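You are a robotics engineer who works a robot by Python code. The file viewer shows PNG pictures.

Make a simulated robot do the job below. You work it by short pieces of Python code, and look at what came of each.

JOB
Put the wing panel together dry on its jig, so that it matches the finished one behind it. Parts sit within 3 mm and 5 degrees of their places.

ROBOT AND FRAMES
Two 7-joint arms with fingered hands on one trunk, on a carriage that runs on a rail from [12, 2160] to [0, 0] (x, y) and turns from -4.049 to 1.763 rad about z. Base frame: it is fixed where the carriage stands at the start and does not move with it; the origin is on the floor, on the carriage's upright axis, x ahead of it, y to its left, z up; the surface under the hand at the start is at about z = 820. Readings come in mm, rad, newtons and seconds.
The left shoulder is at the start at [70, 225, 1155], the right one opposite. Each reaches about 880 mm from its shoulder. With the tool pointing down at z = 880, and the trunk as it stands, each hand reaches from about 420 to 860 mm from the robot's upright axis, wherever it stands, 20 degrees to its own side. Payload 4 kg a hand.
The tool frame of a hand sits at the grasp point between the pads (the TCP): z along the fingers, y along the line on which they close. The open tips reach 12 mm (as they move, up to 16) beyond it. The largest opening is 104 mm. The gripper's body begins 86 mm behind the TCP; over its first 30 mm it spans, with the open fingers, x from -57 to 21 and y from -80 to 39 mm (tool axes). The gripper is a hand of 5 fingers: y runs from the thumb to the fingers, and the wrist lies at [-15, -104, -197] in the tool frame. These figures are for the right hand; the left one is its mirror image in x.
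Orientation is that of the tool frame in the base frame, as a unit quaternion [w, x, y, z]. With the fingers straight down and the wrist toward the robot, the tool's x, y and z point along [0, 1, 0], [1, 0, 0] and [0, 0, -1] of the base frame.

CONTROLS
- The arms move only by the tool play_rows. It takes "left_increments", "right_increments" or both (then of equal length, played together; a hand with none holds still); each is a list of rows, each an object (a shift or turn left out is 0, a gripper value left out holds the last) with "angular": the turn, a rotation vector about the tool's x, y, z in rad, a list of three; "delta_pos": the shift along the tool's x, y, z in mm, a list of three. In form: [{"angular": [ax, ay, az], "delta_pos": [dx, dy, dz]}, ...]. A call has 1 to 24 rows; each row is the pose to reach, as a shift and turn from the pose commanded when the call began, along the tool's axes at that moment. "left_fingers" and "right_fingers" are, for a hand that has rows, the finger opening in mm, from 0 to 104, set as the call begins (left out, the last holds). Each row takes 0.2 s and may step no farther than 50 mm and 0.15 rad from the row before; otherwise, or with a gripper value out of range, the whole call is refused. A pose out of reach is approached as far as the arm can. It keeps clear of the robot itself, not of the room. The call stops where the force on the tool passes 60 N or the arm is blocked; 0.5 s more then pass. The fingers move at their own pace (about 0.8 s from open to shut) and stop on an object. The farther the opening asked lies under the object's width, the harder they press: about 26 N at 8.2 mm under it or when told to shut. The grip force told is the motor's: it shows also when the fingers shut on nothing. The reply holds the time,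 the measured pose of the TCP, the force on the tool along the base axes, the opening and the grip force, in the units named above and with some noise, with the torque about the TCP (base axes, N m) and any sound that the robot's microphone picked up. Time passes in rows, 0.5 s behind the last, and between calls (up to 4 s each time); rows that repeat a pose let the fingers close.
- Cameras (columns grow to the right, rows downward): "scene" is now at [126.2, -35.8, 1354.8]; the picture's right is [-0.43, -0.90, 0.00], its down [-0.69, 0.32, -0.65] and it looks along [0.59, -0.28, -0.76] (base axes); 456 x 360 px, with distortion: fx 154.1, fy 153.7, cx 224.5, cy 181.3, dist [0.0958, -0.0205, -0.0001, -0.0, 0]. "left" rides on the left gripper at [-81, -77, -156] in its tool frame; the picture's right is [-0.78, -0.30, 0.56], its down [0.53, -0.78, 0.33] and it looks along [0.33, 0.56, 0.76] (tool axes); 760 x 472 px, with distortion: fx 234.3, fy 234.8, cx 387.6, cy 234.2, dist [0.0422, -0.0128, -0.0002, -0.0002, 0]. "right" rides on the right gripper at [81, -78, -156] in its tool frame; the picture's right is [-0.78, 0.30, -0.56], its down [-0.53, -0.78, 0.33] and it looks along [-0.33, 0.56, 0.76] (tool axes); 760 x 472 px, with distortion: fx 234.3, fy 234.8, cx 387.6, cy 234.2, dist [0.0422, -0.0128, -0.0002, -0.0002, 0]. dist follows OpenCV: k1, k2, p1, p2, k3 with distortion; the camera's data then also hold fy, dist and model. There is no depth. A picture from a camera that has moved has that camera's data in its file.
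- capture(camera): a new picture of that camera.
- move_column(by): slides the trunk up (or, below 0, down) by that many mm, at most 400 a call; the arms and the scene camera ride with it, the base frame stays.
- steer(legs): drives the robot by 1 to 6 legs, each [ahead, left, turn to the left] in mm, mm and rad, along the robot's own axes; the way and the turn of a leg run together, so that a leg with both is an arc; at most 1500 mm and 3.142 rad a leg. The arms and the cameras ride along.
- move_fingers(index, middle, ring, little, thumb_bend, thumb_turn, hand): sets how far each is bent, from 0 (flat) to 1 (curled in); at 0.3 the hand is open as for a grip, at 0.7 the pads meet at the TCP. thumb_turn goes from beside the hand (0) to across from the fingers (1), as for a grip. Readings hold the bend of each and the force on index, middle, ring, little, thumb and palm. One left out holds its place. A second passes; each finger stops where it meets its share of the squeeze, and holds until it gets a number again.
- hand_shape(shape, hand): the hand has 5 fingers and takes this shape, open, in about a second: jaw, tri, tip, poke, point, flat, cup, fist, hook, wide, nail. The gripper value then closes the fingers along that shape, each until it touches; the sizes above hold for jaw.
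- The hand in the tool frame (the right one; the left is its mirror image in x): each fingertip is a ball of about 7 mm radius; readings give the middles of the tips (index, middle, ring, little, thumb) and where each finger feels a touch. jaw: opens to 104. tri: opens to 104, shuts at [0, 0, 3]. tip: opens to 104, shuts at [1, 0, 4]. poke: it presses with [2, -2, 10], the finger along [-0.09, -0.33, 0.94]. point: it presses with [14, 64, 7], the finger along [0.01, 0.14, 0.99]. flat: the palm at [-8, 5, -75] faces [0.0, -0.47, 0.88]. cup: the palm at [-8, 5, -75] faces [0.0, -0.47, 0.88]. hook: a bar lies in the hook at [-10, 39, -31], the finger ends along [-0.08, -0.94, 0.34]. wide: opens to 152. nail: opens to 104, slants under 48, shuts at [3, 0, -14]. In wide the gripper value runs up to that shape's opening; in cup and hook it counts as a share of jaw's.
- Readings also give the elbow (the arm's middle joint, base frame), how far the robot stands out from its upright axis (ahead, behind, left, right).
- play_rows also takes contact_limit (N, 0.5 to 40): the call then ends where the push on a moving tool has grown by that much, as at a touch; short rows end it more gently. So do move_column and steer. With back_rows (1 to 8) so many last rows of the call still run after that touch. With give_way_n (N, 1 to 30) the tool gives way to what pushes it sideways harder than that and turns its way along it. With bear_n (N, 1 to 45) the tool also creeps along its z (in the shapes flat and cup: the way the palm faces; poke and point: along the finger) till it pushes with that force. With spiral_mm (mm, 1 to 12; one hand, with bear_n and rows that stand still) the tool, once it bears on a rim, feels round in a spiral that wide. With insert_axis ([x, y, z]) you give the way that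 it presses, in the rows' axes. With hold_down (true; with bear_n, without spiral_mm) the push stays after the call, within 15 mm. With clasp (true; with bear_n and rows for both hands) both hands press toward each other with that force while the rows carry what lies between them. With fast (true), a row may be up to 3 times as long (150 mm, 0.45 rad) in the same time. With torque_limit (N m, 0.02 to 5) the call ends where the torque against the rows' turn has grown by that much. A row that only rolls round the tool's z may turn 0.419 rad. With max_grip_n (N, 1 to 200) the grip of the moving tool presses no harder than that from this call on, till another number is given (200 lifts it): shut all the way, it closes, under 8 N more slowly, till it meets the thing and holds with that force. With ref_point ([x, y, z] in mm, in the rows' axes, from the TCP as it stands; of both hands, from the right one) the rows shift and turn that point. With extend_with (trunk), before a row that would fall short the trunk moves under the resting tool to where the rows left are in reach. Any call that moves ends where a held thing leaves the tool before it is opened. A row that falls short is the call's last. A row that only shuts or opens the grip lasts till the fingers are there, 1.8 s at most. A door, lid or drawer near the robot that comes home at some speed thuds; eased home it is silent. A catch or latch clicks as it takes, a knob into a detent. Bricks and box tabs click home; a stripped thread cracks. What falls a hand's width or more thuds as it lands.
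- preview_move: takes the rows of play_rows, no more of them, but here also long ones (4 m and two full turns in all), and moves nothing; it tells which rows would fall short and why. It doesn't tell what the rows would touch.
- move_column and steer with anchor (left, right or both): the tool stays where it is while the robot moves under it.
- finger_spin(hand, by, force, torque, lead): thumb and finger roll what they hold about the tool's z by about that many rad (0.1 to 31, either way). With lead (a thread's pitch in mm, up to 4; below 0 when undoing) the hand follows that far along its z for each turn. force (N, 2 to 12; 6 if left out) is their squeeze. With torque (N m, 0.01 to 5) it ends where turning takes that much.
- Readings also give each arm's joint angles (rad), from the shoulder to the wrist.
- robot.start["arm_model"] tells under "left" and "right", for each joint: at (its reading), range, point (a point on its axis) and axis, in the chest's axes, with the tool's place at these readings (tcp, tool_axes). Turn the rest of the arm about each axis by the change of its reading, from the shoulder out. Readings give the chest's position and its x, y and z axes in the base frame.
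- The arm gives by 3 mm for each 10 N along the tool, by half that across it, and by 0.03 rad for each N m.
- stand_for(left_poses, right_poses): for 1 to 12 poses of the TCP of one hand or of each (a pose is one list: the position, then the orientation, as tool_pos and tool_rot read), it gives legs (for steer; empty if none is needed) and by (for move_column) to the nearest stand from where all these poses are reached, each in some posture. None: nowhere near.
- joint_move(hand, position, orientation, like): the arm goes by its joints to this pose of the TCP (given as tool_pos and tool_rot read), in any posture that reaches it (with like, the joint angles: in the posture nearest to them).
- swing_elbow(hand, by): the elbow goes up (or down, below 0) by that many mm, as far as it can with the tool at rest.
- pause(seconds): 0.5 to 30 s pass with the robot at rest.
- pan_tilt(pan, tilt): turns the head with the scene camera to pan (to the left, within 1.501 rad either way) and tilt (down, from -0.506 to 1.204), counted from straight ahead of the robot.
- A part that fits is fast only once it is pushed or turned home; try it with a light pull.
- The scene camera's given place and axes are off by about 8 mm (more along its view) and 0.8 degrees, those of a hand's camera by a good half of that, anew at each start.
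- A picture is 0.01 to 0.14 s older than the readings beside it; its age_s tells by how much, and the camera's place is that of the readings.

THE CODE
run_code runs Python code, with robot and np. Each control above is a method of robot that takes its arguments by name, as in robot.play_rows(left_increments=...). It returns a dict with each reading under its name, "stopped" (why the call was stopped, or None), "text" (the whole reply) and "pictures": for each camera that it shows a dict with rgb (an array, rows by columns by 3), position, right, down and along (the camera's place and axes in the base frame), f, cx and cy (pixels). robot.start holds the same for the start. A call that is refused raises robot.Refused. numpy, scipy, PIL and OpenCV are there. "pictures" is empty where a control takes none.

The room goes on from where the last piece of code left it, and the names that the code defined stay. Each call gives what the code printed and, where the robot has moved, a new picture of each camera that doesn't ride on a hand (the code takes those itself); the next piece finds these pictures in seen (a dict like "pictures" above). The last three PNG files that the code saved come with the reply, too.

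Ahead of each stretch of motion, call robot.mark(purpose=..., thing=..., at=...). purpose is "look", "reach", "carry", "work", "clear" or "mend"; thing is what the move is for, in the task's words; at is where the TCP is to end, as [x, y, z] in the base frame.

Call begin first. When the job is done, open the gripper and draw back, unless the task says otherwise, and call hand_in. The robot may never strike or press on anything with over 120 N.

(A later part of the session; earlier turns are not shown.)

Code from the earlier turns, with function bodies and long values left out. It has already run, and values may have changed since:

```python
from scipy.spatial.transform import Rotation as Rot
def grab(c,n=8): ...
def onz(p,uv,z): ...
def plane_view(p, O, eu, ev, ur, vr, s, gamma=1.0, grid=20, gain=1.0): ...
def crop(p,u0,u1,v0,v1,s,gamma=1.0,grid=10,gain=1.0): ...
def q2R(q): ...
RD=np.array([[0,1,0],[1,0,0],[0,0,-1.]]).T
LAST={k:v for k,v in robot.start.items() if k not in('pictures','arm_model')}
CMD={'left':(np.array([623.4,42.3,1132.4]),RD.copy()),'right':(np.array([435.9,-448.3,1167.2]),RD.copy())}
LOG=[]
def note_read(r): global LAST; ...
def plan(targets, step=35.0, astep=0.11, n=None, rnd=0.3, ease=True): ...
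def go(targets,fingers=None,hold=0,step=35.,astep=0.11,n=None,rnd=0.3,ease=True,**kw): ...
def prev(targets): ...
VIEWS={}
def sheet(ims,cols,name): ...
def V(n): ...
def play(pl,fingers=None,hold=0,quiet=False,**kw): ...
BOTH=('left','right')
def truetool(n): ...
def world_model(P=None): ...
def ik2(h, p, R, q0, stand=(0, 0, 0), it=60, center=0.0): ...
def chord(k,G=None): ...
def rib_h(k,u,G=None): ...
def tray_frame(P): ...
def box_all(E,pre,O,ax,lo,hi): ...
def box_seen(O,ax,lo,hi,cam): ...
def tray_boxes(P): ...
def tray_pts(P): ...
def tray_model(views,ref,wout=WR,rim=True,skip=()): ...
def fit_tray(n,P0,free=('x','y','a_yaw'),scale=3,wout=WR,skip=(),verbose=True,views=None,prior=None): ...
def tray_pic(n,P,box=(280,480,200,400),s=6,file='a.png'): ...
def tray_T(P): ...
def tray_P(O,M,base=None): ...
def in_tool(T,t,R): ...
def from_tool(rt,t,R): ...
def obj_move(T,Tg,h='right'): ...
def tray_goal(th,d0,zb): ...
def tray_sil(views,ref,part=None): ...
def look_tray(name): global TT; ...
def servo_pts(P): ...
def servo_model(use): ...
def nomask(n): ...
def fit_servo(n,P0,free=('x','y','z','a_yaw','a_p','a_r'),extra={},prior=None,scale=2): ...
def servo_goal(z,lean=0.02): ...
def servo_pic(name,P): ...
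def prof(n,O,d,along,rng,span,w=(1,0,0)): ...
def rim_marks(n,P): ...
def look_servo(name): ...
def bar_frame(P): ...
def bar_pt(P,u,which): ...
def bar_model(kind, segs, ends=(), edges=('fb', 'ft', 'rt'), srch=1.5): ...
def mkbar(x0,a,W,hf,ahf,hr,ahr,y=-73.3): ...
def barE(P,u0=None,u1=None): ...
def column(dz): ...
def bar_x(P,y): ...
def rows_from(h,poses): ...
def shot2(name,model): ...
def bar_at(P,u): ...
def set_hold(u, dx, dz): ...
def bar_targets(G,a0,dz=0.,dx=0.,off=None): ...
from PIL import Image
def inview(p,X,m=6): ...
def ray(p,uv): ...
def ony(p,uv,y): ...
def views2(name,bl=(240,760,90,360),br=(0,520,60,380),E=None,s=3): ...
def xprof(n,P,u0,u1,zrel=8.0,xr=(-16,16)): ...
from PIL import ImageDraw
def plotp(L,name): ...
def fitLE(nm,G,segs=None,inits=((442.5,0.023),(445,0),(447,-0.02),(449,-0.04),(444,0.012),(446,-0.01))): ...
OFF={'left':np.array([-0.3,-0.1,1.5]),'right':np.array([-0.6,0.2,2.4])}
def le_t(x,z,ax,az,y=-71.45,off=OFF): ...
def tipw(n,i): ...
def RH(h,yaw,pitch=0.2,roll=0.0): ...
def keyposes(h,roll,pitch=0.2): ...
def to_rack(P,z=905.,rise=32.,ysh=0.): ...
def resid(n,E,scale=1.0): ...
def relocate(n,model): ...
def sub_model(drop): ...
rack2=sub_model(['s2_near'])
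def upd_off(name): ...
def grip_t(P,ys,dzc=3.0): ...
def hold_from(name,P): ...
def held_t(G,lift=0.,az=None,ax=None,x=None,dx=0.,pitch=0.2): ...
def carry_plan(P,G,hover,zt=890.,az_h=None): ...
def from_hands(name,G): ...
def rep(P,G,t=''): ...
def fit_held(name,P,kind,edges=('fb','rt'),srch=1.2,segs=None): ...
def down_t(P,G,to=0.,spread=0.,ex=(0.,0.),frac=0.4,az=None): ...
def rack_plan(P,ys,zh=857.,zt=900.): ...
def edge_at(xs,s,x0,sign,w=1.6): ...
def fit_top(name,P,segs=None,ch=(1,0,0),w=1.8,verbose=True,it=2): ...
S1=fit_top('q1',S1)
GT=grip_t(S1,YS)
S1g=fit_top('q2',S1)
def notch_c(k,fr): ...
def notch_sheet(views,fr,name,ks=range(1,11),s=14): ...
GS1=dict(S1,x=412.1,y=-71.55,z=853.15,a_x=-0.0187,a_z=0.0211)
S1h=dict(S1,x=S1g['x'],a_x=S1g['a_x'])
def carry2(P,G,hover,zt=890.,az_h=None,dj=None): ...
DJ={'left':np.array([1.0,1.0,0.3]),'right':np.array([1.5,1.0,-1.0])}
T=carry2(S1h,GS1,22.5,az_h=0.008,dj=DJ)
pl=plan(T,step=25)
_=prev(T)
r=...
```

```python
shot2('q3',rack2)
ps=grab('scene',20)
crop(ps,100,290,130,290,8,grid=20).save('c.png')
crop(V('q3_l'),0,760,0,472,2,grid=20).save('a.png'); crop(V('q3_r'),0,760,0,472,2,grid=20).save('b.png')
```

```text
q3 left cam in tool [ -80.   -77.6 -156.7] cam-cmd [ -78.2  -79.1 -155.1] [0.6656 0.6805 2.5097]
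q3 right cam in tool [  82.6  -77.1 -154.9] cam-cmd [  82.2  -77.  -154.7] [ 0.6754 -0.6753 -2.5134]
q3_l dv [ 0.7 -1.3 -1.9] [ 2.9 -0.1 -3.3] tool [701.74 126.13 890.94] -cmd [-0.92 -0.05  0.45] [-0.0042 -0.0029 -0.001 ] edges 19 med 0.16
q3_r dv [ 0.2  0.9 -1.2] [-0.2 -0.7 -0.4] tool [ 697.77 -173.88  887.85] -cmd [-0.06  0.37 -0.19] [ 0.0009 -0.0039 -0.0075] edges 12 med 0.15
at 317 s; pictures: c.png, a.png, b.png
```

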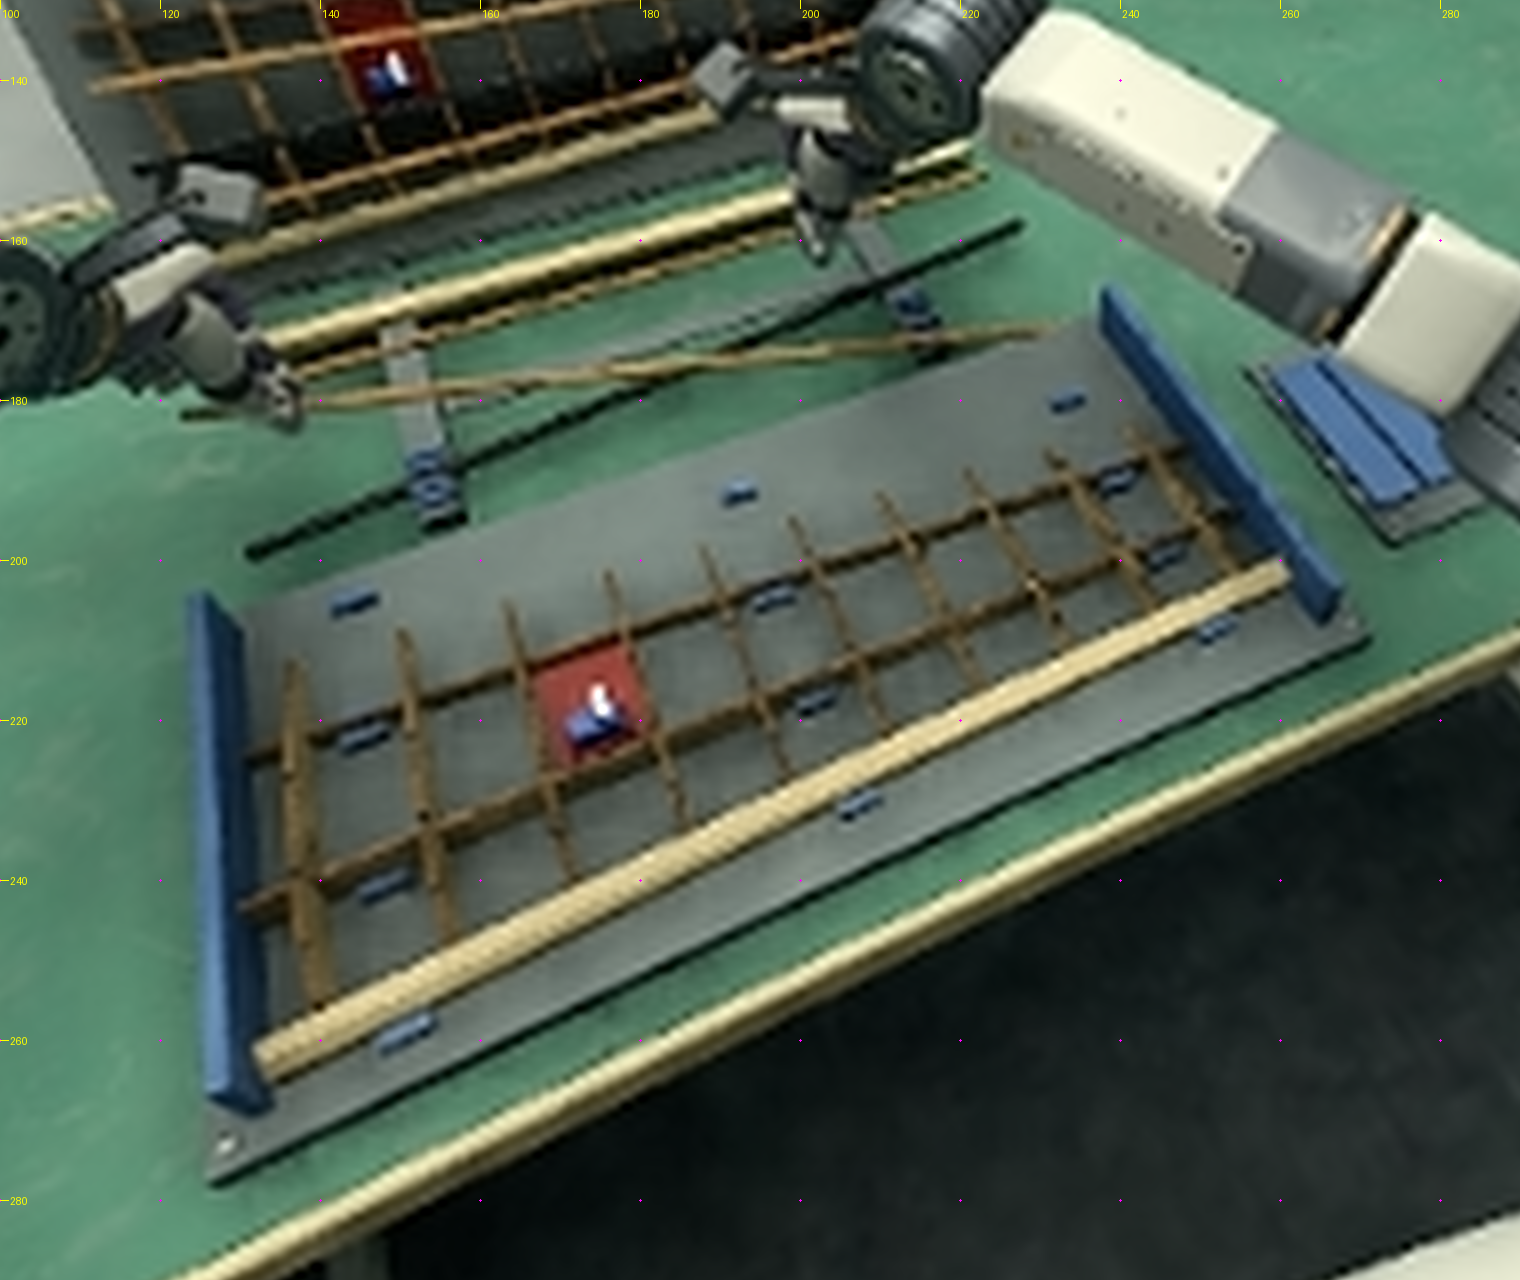

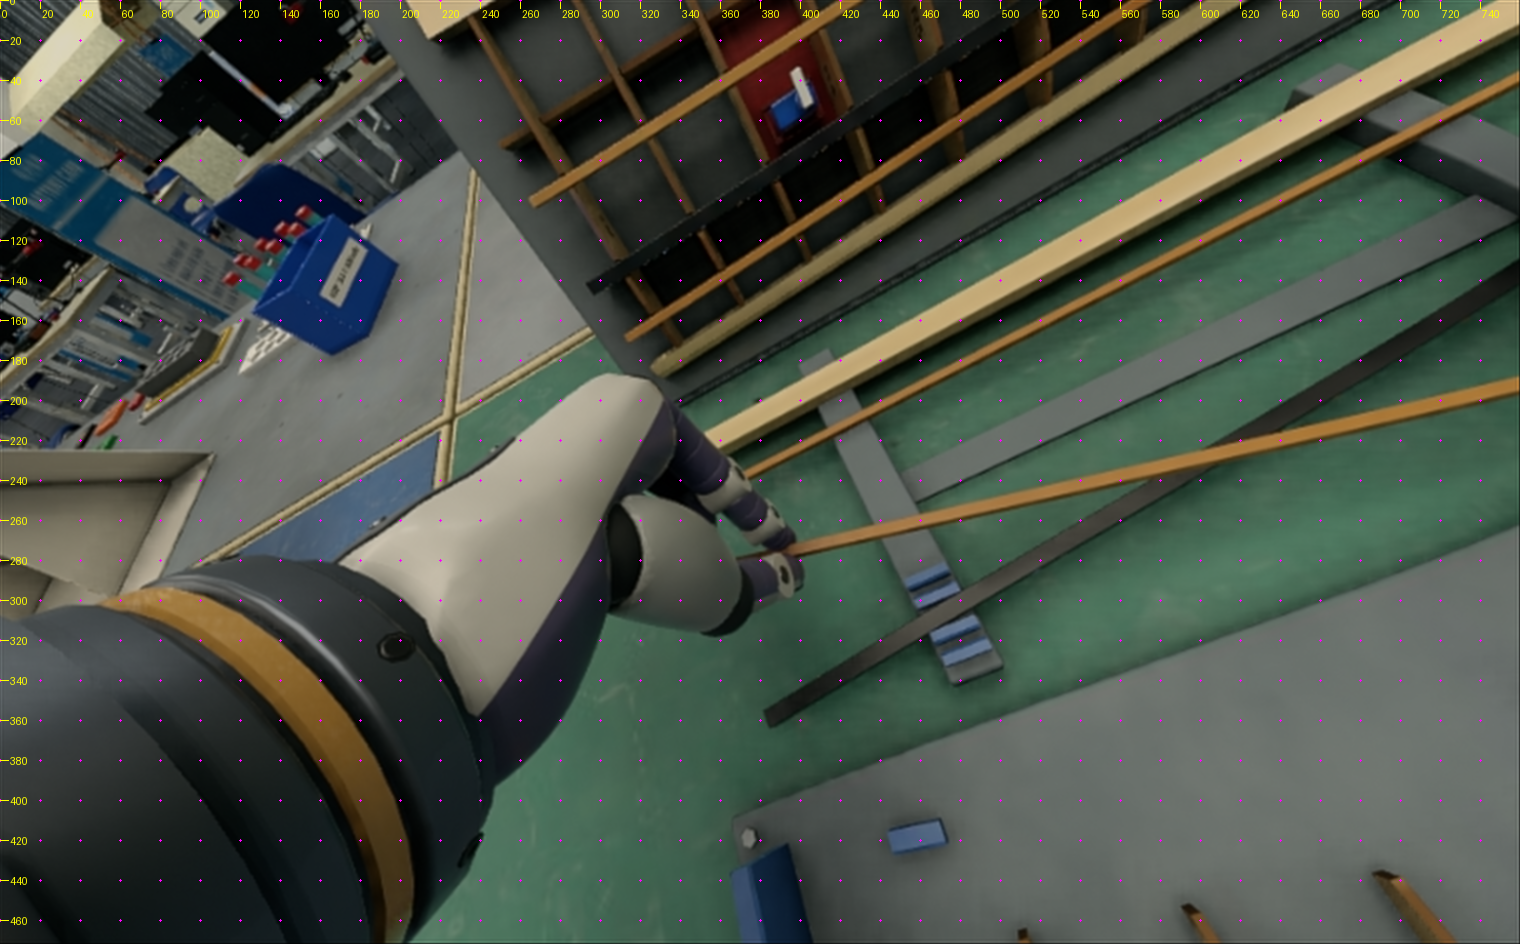

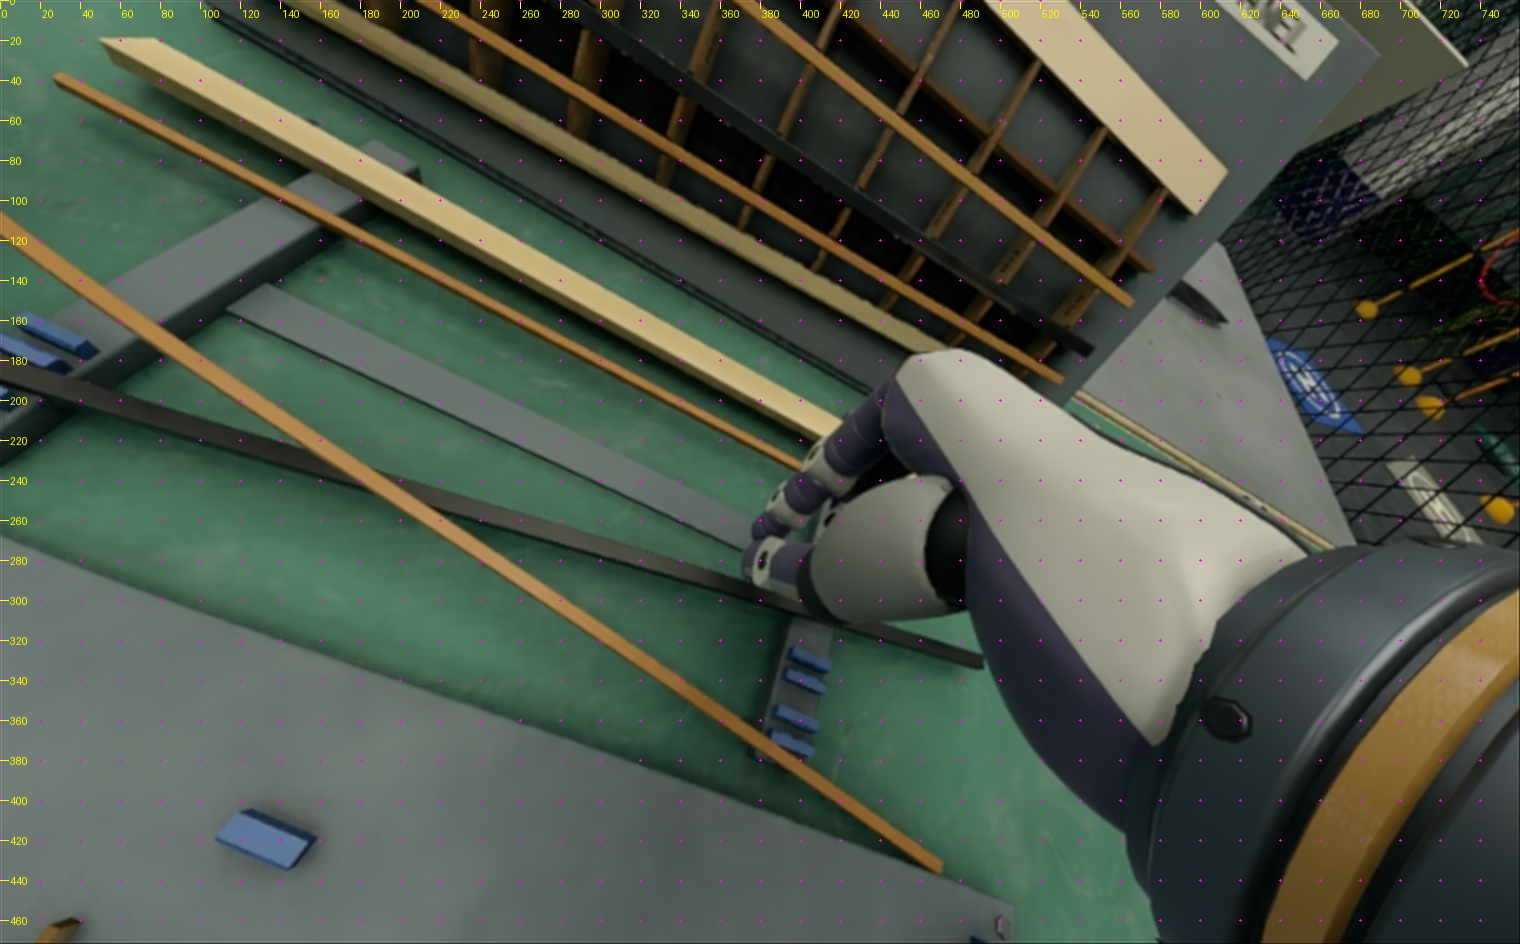

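```python
for r_ in LOG[:30]:
    s=''
    for h in BOTH:
        f=r_.get(h+'_fingertips')
        if f is None: continue
        t=r_.get(h+'_touch')
        s+='\n    %s %s %s gap %s g %s tips %s %s touch %s'%(h,r_.get(h+'_shape'),r_.get(h+'_tool_pos'),r_.get(h+'_finger_gap'),r_.get(h+'_grip_force'),f[0],f[4],None if not t else (t[0],t[4]))
    if r_['clock']<47: print(r_['clock'],r_.get('stopped'),s)
ims=[]
for nm in ('q1','q2'):
  for own in ('l','r'):
    h='left' if own=='l' else 'right'
    t,R=truetool(nm+'_'+own)
    for cam in ('l','r'):
        p=V(nm+'_'+cam); c=t+R@np.array([0,0,3.]); d=c-p['position']; d[1]=0; d/=np.linalg.norm(d)
        ev=-np.array([-d[2],0,d[0]]); eu=np.array([0.0,-1,0.])
        ims.append(plane_view(p,c,eu,ev,(-20,20),(-24,20),9,gamma=0.7,grid=5))
sheet(ims,4,'a.png')
```

```text
0.9 None 
    left nail [623.1, 42.5, 1132.9] gap 103.3 g 0.0 tips [-0.2, 58.7, 2.9] [0.1, -58.9, 1.9] touch None
    right jaw [436.0, -448.4, 1167.3] gap 103.5 g 0.0 tips [6.0, 58.0, 3.4] [0.1, -59.3, 2.2] touch None
1.8 None 
    left nail [623.2, 42.6, 1132.9] gap 104.1 g 0.0 tips [0.3, 57.9, 3.0] [-1.1, -60.3, 2.2] touch None
    right nail [436.0, -448.4, 1167.4] gap 103.6 g 0.0 tips [-0.1, 57.9, 3.3] [0.1, -59.3, 2.2] touch None
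4.1 None 
    left nail [550.9, 110.9, 959.9] gap 29.7 g 0.1 tips [-2.4, 21.8, -13.4] [-2.1, -22.0, -15.6] touch None
    right nail [436.2, -448.5, 1167.2] gap 103.9 g 0.1 tips [0.7, 58.8, 2.6] [0.1, -59.7, 2.3] touch None
6.7 None 
    left nail [550.6, 109.8, 960.4] gap 29.7 g 0.0 tips [-2.4, 21.8, -13.4] [-2.1, -22.0, -15.6] touch None
    right nail [565.0, -168.9, 959.7] gap 103.9 g 0.1 tips [0.7, 58.8, 2.6] [0.1, -59.7, 2.3] touch None
7.9 None 
    left nail [546.9, 100.4, 880.6] gap 19.6 g 0.0 tips [-3.6, 17.0, -14.2] [-2.5, -16.1, -14.1] touch None
    right nail [564.5, -171.6, 879.9] gap 32.6 g 9.9 tips [2.1, 18.8, -13.6] [2.6, -22.2, -15.2] touch None
9.4 None 
    left nail [545.8, 100.1, 833.9] gap 15.5 g 0.0 tips [-3.0, 14.4, -12.3] [-2.6, -16.0, -15.2] touch None
    right nail [563.1, -171.4, 835.7] gap 16.5 g 0.1 tips [3.2, 15.2, -14.3] [2.5, -16.1, -14.5] touch None
11.7 stopped in row 9 (left hand): the force on the tool changed by as much as was asked; the commanded pose now lies on the row's line, as far along as the tool got 
    left nail [546.4, 100.3, 828.2] gap 15.7 g 0.0 tips [-2.9, 15.6, -14.1] [-2.6, -16.0, -15.2] touch ([-6.5, 10.9, -6.5], None)
    right nail [565.8, -172.0, 827.7] gap 16.5 g 0.0 tips [3.2, 15.2, -14.3] [2.5, -16.1, -14.5] touch ([5.9, 14.4, -7.5], None)
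13.6 None 
    left nail [546.7, 100.2, 827.7] gap 2.3 g 4.7 tips [-3.7, 6.0, -14.0] [-2.5, -10.0, -16.8] touch ([-2.6, 4.1, -8.9], [-0.7, -5.7, -11.3])
    right nail [564.6, -173.2, 826.6] gap 2.2 g 5.4 tips [2.8, 6.7, -14.4] [3.2, -11.0, -15.5] touch ([2.5, 2.5, -9.0], [1.2, -4.9, -11.5])
15.3 None 
    left nail [546.2, 100.9, 875.8] gap 1.5 g 5.1 tips [-3.7, 6.0, -14.0] [-2.5, -10.0, -16.8] touch ([0.3, -0.4, -9.2], [-0.6, -4.7, -9.0])
    right nail [564.1, -172.2, 873.1] gap 1.5 g 4.9 tips [4.4, 5.9, -13.9] [3.2, -11.0, -15.5] touch ([-0.5, -0.1, -8.3], [-1.2, -4.8, -9.0])
18.3 None 
    left nail [754.0, 100.9, 836.2] gap 0.9 g 4.3 tips [-4.2, 4.5, -14.1] [-3.3, -10.7, -15.4] touch ([-0.6, -0.2, -7.7], [0.5, -4.8, -8.7])
    right nail [751.2, -173.8, 835.6] gap 1.1 g 5.1 tips [5.9, 4.4, -13.5] [3.1, -11.3, -15.5] touch ([0.2, 0.0, -8.8], [-0.1, -4.7, -8.0])
19.5 stopped in row 3 (right hand): the force on the tool changed by as much as was asked; the commanded pose now lies on the row's line, as far along as the tool got 
    left nail [752.4, 99.8, 831.6] gap 0.8 g 5.3 tips [-4.2, 4.5, -14.1] [-3.3, -10.7, -15.4] touch ([-0.4, 0.0, -7.8], [-0.3, -5.8, -8.6])
    right nail [751.9, -174.0, 831.0] gap 1.1 g 4.9 tips [5.9, 4.4, -13.5] [3.1, -11.3, -15.5] touch ([0.0, -1.1, -9.1], [-0.7, -5.7, -7.8])
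20.8 None 
    left nail [752.5, 99.9, 832.0] gap 10.2 g 0.0 tips [-4.2, 9.8, -13.4] [-1.5, -15.2, -16.3] touch (None, [-0.6, -25.7, -9.0])
    right nail [751.9, -173.9, 831.4] gap 9.2 g 0.1 tips [3.9, 9.1, -13.4] [2.8, -15.5, -14.8] touch (None, [2.2, -25.9, -10.0])
22.7 None 
    left nail [689.8, 116.7, 895.6] gap 9.6 g 0.0 tips [-3.0, 12.6, -12.2] [-2.2, -13.2, -14.7] touch None
    right nail [689.7, -171.8, 895.0] gap 10.4 g 0.1 tips [3.2, 12.1, -13.9] [3.5, -12.7, -15.4] touch None
23.6 None 
    left tip [690.4, 115.6, 895.8] gap 95.6 g 0.1 tips [-0.5, 53.9, 4.7] [-1.1, -57.2, 1.4] touch None
    right nail [689.8, -171.6, 895.1] gap 10.4 g 0.1 tips [3.2, 12.1, -13.9] [3.5, -12.7, -15.4] touch None
24.5 None 
    left tip [690.4, 115.6, 895.8] gap 103.7 g 0.0 tips [0.1, 57.3, 2.6] [-0.3, -59.1, 2.8] touch None
    right tip [689.8, -171.6, 895.0] gap 94.2 g 0.0 tips [-0.6, 54.6, 3.3] [0.8, -57.7, 1.5] touch None
26.5 None 
    left tip [647.7, 128.3, 878.6] gap 16.3 g 5.1 tips [-1.1, 9.4, 3.0] [0.5, -16.4, 1.5] touch None
    right tip [646.6, -174.6, 872.2] gap 17.3 g 4.9 tips [0.5, 9.8, 3.3] [1.0, -16.3, 3.5] touch None
28.0 None 
    left tip [649.7, 127.5, 858.2] gap 10.8 g 0.1 tips [-0.6, 12.1, 4.0] [0.0, -14.2, 3.1] touch None
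    right tip [647.8, -173.0, 853.3] gap 11.7 g 0.0 tips [0.8, 12.2, 4.4] [1.1, -15.2, 3.3] touch None
29.9 None 
    left tip [649.9, 127.7, 858.2] gap 0.0 g 7.7 tips [-2.0, 5.6, 3.9] [-0.1, -8.4, 3.4] touch ([-1.6, 0.5, 4.0], [-0.2, -3.2, 2.2])
    right tip [648.3, -173.2, 853.1] gap 0.1 g 7.0 tips [0.7, 5.4, 4.0] [-0.4, -7.4, 3.0] touch ([0.9, 0.6, 4.2], [0.3, -2.1, 4.1])
33.4 None 
    left tip [441.3, 129.8, 904.7] gap 0.9 g 7.5 tips [-2.0, 5.6, 3.9] [-0.7, -8.6, 1.7] touch ([-2.3, -0.5, 4.1], [-0.8, -1.8, 1.8])
    right tip [440.0, -171.6, 897.1] gap 0.1 g 8.0 tips [0.7, 5.4, 4.0] [-0.4, -7.4, 3.0] touch ([1.3, -0.1, 4.3], [-0.1, -2.6, 2.2])
35.7 None 
    left tip [440.7, 128.7, 869.8] gap 0.9 g 7.4 tips [-2.0, 5.6, 3.9] [-0.7, -8.6, 1.7] touch ([-2.1, -0.1, 3.5], [-0.9, -2.3, 1.9])
    right tip [441.6, -172.0, 865.5] gap 0.1 g 7.1 tips [0.7, 5.4, 4.0] [-0.4, -7.4, 3.0] touch ([0.8, -0.2, 3.7], [-0.8, -3.1, 2.8])
37.9 None 
    left tip [441.4, 128.7, 857.4] gap 0.0 g 7.8 tips [-2.0, 5.6, 3.9] [-0.7, -8.6, 1.7] touch ([-1.8, 0.4, 4.1], [-1.0, -1.6, 3.6])
    right tip [438.9, -171.8, 852.3] gap 0.1 g 7.5 tips [1.5, 5.4, 5.1] [0.2, -6.3, 2.2] touch ([0.5, 1.3, 3.5], [-0.7, -2.4, 3.3])
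38.8 None 
    left tip [441.5, 128.7, 856.0] gap 1.2 g 0.0 tips [-0.5, 6.6, 4.7] [-0.7, -11.6, 3.7] touch None
    right tip [438.5, -171.7, 852.6] gap 0.4 g 0.0 tips [0.6, 7.2, 5.6] [0.2, -11.2, 1.9] touch None
42.0 None 
    left tip [674.3, 93.1, 873.2] gap 11.7 g 0.0 tips [-1.1, 11.6, 4.1] [0.7, -13.3, 2.3] touch None
    right tip [672.6, -175.0, 874.6] gap 11.9 g 0.1 tips [1.0, 12.2, 4.1] [0.2, -11.2, 1.9] touch None
43.8 None 
    left tip [673.7, 94.4, 848.7] gap 8.7 g 0.1 tips [-0.8, 11.7, 3.6] [0.6, -12.1, 3.1] touch None
    right tip [671.2, -173.2, 847.6] gap 8.1 g 0.1 tips [1.0, 12.2, 4.1] [0.2, -11.2, 1.9] touch None
45.1 None 
    left tip [673.4, 94.1, 847.1] gap 2.6 g 7.3 tips [-0.1, 6.8, 3.6] [0.1, -6.7, 2.1] touch ([-1.1, 1.0, 4.4], [-0.2, -1.4, 2.0])
    right tip [670.9, -173.5, 848.3] gap 0.2 g 7.6 tips [0.6, 7.3, 4.7] [-0.6, -5.8, 2.5] touch ([0.9, 3.3, 4.6], [-0.4, 0.0, 1.9])
at 317 s; pictures: a.png
```

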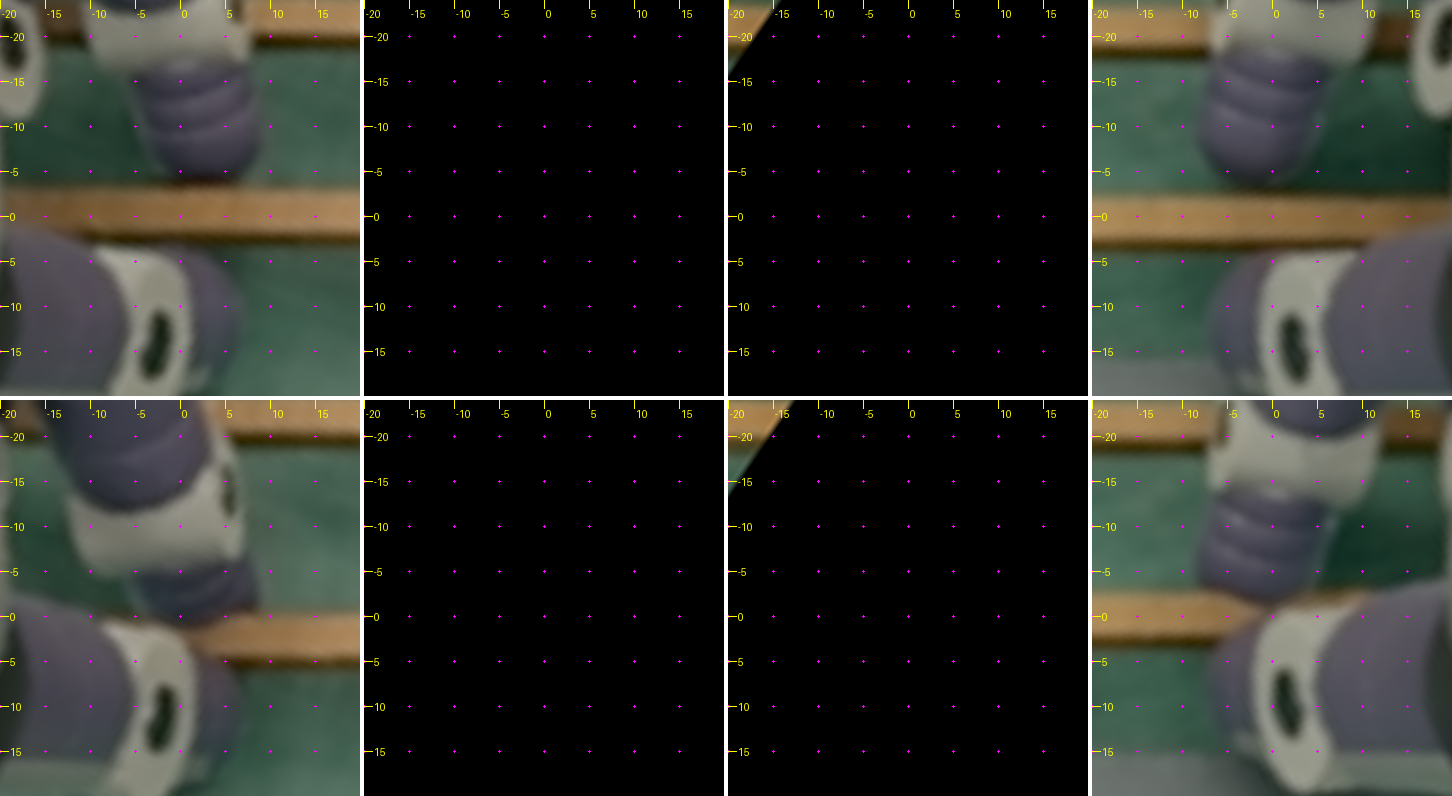

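```python
for r_ in LOG[5:10]:
    print(r_['clock'],[np.round(Rot.from_matrix(q2R(r_[h+'_tool_rot'])@RD.T).as_rotvec(),3) for h in BOTH])
for y in (-172.,-222.):
  for pitch in (0,0.1,0.2):
    for dz in (50,35,20,0):
        q=np.array(LAST['right_joint angles']); s=''
        c=182.3+0.1336*(y-153.7); xw=439.4+0.0052*(y+71.7)
        for k,p,yaw in [('s1',[xw-0.178*c,y,834.5+0.155*c-12],0.0186),('s1h',[xw-0.178*c,y,875],0.0186),('sp',[xw,y,834.5+0.175*c-13],-0.005),('s2',[xw+0.27*c,y,834.5+0.155*c-12],-0.041)]:
            o=ik2('right',np.array(p),RH('right',yaw,pitch),q,stand=(0,0,dz),it=200,center=0.3)
            o=ik2('right',np.array(p),RH('right',yaw,pitch),o[0],stand=(0,0,dz),it=30)
            s+=' %s e%.0f m%.2f j4 %.2f j5 %.2f|'%(k,o[1],o[3],o[0][3],o[0][4])
        print(y,pitch,dz,s)
tl,Rl=truetool('q3_l')
A=tl+Rl@np.array([-0.8,-3.65,4.2]); print('pinch',A)
pr_=V('q3_r'); d=ray(pr_,(470.3,432.3))
for z in (822,825,828,831,834):
    B=onz(pr_,(470.3,432.3),z+5); print(z,np.round(B,1),round(np.linalg.norm(B-[0,0,2.5]-A),1))
crop(pr_,350,490,340,450,9,gamma=0.7).save('a.png')
```

```text
9.4 [array([ 0.001, -0.004,  0.072]), array([-0.001,  0.004,  0.068])]
11.7 [array([ 0.001, -0.004,  0.072]), array([0.   , 0.003, 0.068])]
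13.6 [array([ 0.   , -0.006,  0.072]), array([0.   , 0.   , 0.068])]
15.3 [array([ 0.001, -0.004,  0.072]), array([0.001, 0.001, 0.068])]
18.3 [array([-0.001, -0.069, -0.001]), array([ 0.   , -0.068, -0.003])]
-172.0 0 50  s1 e0 m0.08 j4 2.35 j5 -2.78| s1h e0 m0.11 j4 2.40 j5 -2.69| sp e0 m0.14 j4 2.28 j5 -2.72| s2 e0 m0.21 j4 2.16 j5 -2.65|
-172.0 0 35  s1 e0 m0.12 j4 2.37 j5 -2.74| s1h e0 m0.09 j4 2.42 j5 -2.65| sp e0 m0.18 j4 2.31 j5 -2.68| s2 e0 m0.25 j4 2.19 j5 -2.61|
-172.0 0 20  s1 e0 m0.11 j4 2.40 j5 -2.70| s1h e0 m0.07 j4 2.44 j5 -2.60| sp e0 m0.18 j4 2.33 j5 -2.64| s2 e0 m0.29 j4 2.21 j5 -2.57|
-172.0 0 0  s1 e0 m0.08 j4 2.43 j5 -2.63| s1h e0 m0.05 j4 2.47 j5 -2.53| sp e0 m0.16 j4 2.36 j5 -2.58| s2 e0 m0.28 j4 2.24 j5 -2.52|
-172.0 0.1 50  s1 e0 m0.06 j4 2.35 j5 -2.80| s1h e0 m0.11 j4 2.40 j5 -2.71| sp e0 m0.11 j4 2.28 j5 -2.75| s2 e0 m0.18 j4 2.17 j5 -2.69|
-172.0 0.1 35  s1 e0 m0.10 j4 2.37 j5 -2.76| s1h e0 m0.09 j4 2.43 j5 -2.66| sp e0 m0.15 j4 2.31 j5 -2.71| s2 e0 m0.22 j4 2.19 j5 -2.65|
-172.0 0.1 20  s1 e0 m0.11 j4 2.40 j5 -2.72| s1h e0 m0.07 j4 2.45 j5 -2.62| sp e0 m0.18 j4 2.33 j5 -2.67| s2 e0 m0.25 j4 2.22 j5 -2.61|
-172.0 0.1 0  s1 e0 m0.08 j4 2.43 j5 -2.65| s1h e0 m0.04 j4 2.47 j5 -2.55| sp e0 m0.15 j4 2.36 j5 -2.61| s2 e0 m0.27 j4 2.24 j5 -2.55|
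-172.0 0.2 50  s1 e0 m0.09 j4 2.34 j5 -2.77| s1h e0 m0.12 j4 2.40 j5 -2.69| sp e0 m0.13 j4 2.28 j5 -2.73| s2 e0 m0.18 j4 2.17 j5 -2.69|
-172.0 0.2 35  s1 e0 m0.13 j4 2.37 j5 -2.73| s1h e0 m0.09 j4 2.42 j5 -2.64| sp e0 m0.17 j4 2.30 j5 -2.69| s2 e0 m0.21 j4 2.19 j5 -2.65|
-172.0 0.2 20  s1 e0 m0.12 j4 2.39 j5 -2.69| s1h e0 m0.07 j4 2.44 j5 -2.60| sp e0 m0.19 j4 2.33 j5 -2.65| s2 e0 m0.25 j4 2.21 j5 -2.61|
-172.0 0.2 0  s1 e0 m0.09 j4 2.43 j5 -2.63| s1h e0 m0.05 j4 2.47 j5 -2.53| sp e0 m0.16 j4 2.36 j5 -2.60| s2 e0 m0.27 j4 2.24 j5 -2.56|
-222.0 0 50  s1 e0 m0.07 j4 2.35 j5 -2.79| s1h e0 m0.11 j4 2.41 j5 -2.70| sp e0 m0.12 j4 2.29 j5 -2.74| s2 e0 m0.18 j4 2.18 j5 -2.68|
-222.0 0 35  s1 e0 m0.11 j4 2.38 j5 -2.75| s1h e0 m0.09 j4 2.43 j5 -2.65| sp e0 m0.16 j4 2.31 j5 -2.70| s2 e0 m0.22 j4 2.20 j5 -2.64|
-222.0 0 20  s1 e0 m0.11 j4 2.40 j5 -2.70| s1h e0 m0.06 j4 2.45 j5 -2.60| sp e0 m0.18 j4 2.34 j5 -2.66| s2 e0 m0.26 j4 2.22 j5 -2.60|
-222.0 0 0  s1 e0 m0.08 j4 2.43 j5 -2.64| s1h e0 m0.04 j4 2.47 j5 -2.53| sp e0 m0.15 j4 2.36 j5 -2.60| s2 e0 m0.26 j4 2.25 j5 -2.55|
-222.0 0.1 50  s1 e0 m0.12 j4 2.34 j5 -2.74| s1h e0 m0.12 j4 2.39 j5 -2.65| sp e0 m0.16 j4 2.28 j5 -2.71| s2 e0 m0.20 j4 2.17 j5 -2.66|
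-222.0 0.1 35  s1 e0 m0.15 j4 2.37 j5 -2.70| s1h e0 m0.10 j4 2.42 j5 -2.61| sp e0 m0.19 j4 2.30 j5 -2.67| s2 e0 m0.24 j4 2.20 j5 -2.63|
-222.0 0.1 20  s1 e0 m0.12 j4 2.39 j5 -2.66| s1h e0 m0.07 j4 2.44 j5 -2.56| sp e0 m0.19 j4 2.33 j5 -2.63| s2 e0 m0.27 j4 2.22 j5 -2.59|
-222.0 0.1 0  s1 e0 m0.09 j4 2.42 j5 -2.60| s1h e0 m0.05 j4 2.46 j5 -2.49| sp e0 m0.16 j4 2.36 j5 -2.57| s2 e0 m0.27 j4 2.25 j5 -2.53|
-222.0 0.2 50  s1 e0 m0.19 j4 2.32 j5 -2.65| s1h e0 m0.14 j4 2.38 j5 -2.58| sp e0 m0.22 j4 2.26 j5 -2.64| s2 e0 m0.25 j4 2.16 j5 -2.62|
-222.0 0.2 35  s1 e0 m0.17 j4 2.35 j5 -2.62| s1h e0 m0.11 j4 2.40 j5 -2.54| sp e0 m0.23 j4 2.29 j5 -2.60| s2 e0 m0.28 j4 2.19 j5 -2.58|
-222.0 0.2 20  s1 e0 m0.14 j4 2.37 j5 -2.59| s1h e0 m0.09 j4 2.42 j5 -2.50| sp e0 m0.20 j4 2.31 j5 -2.57| s2 e0 m0.30 j4 2.21 j5 -2.55|
-222.0 0.2 0  s1 e0 m0.11 j4 2.40 j5 -2.53| s1h e0 m0.07 j4 2.45 j5 -2.44| sp e0 m0.17 j4 2.34 j5 -2.51| s2 e0 m0.28 j4 2.24 j5 -2.50|
pinch [698.090466   124.51895563 886.9773592 ]
822 [ 620.5 -312.6  827. ] 448.3
825 [ 620.5 -310.1  830. ] 445.5
828 [ 620.4 -307.6  833. ] 442.7
831 [ 620.4 -305.2  836. ] 439.9
834 [ 620.4 -302.7  839. ] 437.1
at 317 s; pictures: a.png
```

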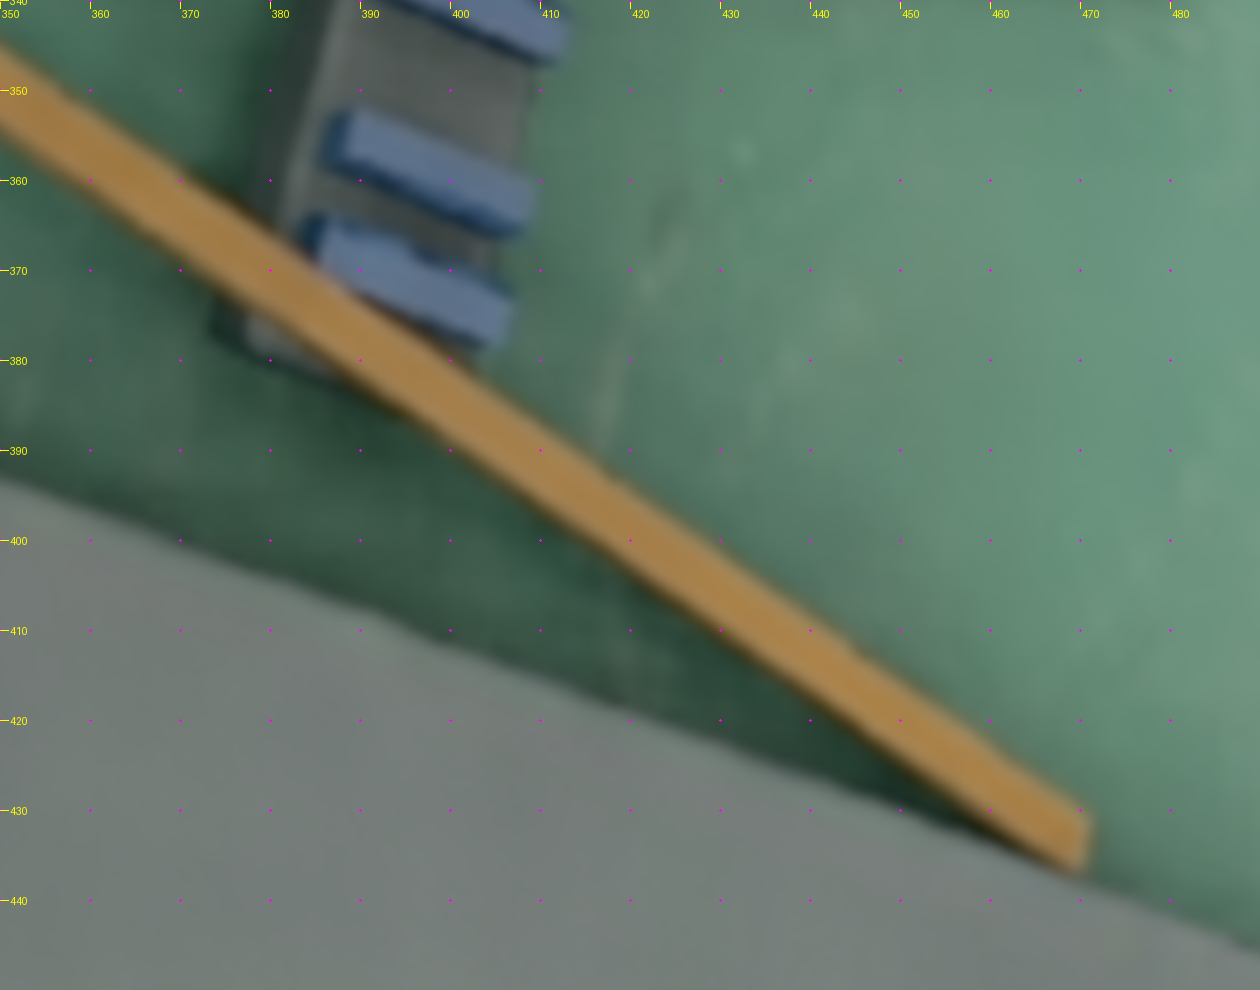

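```python
for h in BOTH:
    t=truetool('q3_'+h[0]); CMD[h]=(np.array(t[0],float),np.array(t[1],float)); OFF[h]=np.zeros(3)
A0=np.array([698.1,124.5,884.5]); ax_,az_=0.1782,0.137
dirn=np.array([ax_,1,az_]); dirn/=np.linalg.norm(dirn)
c0=A0-198.6*dirn
SM=dict(S1,x=c0[0],y=c0[1],z=c0[2],a_x=ax_,a_z=az_)
SM=fit_top('q3',SM,segs={'q3_l':[(-40,0),(0,50),(50,110),(110,165)],'q3_r':[(-230,-190),(-120,-80),(-70,-30),(70,120)]},w=2.5)
def bar_R(P):
    O,ex,ey,ez=bar_frame(P); return np.stack([ex,ey,ez],1)
def nail_pose(P,u,h,dz=7.5,dy=1.5):
    R=bar_R(P)@RD; b=bar_at(P,u)
    return b+R@np.array([-3.0 if h=='right' else 3.0,dy,dz]),R
UR=198.6-299.0
pg,Rg=nail_pose(SM,UR,'right'); print(pg,bar_at(SM,UR))
robot.mark(purpose='mend',thing='front stringer',at=list(np.round(pg,1)))
r=robot.hand_shape(shape='nail',hand='right'); note_read(r)
up=-Rg[:,2]
T={'right':[(pg+up*42+[12,0,0],Rg),(pg+up*20,Rg)]}
_=prev(T)
r=go(T,n=7,fingers={'right':16})
print(r['right_fingertips'],r['right_joint angles'])
shot2('q4',rack2)
views2('q4',E=barE(SM),bl=(200,760,90,380),br=(0,560,60,440))
```

```text
x 662.96 a 0.1820 res [ 0.2   0.23  0.2   0.21  0.09 -0.15 -0.2  -0.57] W [5.  5.1 5.  5.  5.1 4.8 4.9 4.9]
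[ 646.26562476 -169.36483487  836.70950389] [ 645.14294258 -167.15676691  844.54302293]
every row is in reach
right fingertips at the last pose, as now bent (base frame): [[698.0, -181.0, 854.0], [639.0, -186.0, 903.0], [633.0, -203.0, 910.0], [630.0, -215.0, 914.0], [592.0, -161.0, 855.0]]
t 320.3 stopped: None
  right [645.1, -173.6, 857.1] cmd [ 645.8 -172.   856.5] rot [0.005 0.    0.003] F [-0.1, 0.9, -0.3] T [0.01, 0.01, -0.01] gap 17.2 grip 0.0 ff [0.0, 0.1, 0.0, 0.0, 0.1, 0.0]
  * left_touch [[-1.2, -1.1, 3.8], None, None, None, [-0.3, -6.6, 3.6]]
[[3.1, 14.6, -14.1], [-9.1, -3.8, -48.5], [-25.3, -7.4, -55.9], [-36.0, -8.4, -62.1], [1.6, -17.9, -15.3]] [0.782, 0.56, -0.841, 1.6, -2.656, 1.279, -2.175]
q4 left cam in tool [ -82.7  -78.7 -155.6] cam-cmd [ -80.3  -80.2 -155.2] [0.6734 0.6788 2.5076]
q4 right cam in tool [  81.7  -76.8 -156.7] cam-cmd [  79.1  -77.2 -158. ] [ 0.6642 -0.6742 -2.5084]
q4_l dv [-1.  -0.7 -1.2] [ 1.4 -0.8 -3.1] tool [700.31 126.77 892.15] -cmd [-1.43  0.64  1.21] [ 0.0006 -0.0042 -0.0007] edges 19 med 0.15
q4_r dv [-1.7  0.8  0.1] [0.3 0.1 0.8] tool [ 645.73 -172.31  856.81] -cmd [-0.05 -0.31  0.28] [ 0.005  -0.002   0.0029] edges 21 med 0.21
at 320 s; pictures: scene, a.png, b.png
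```

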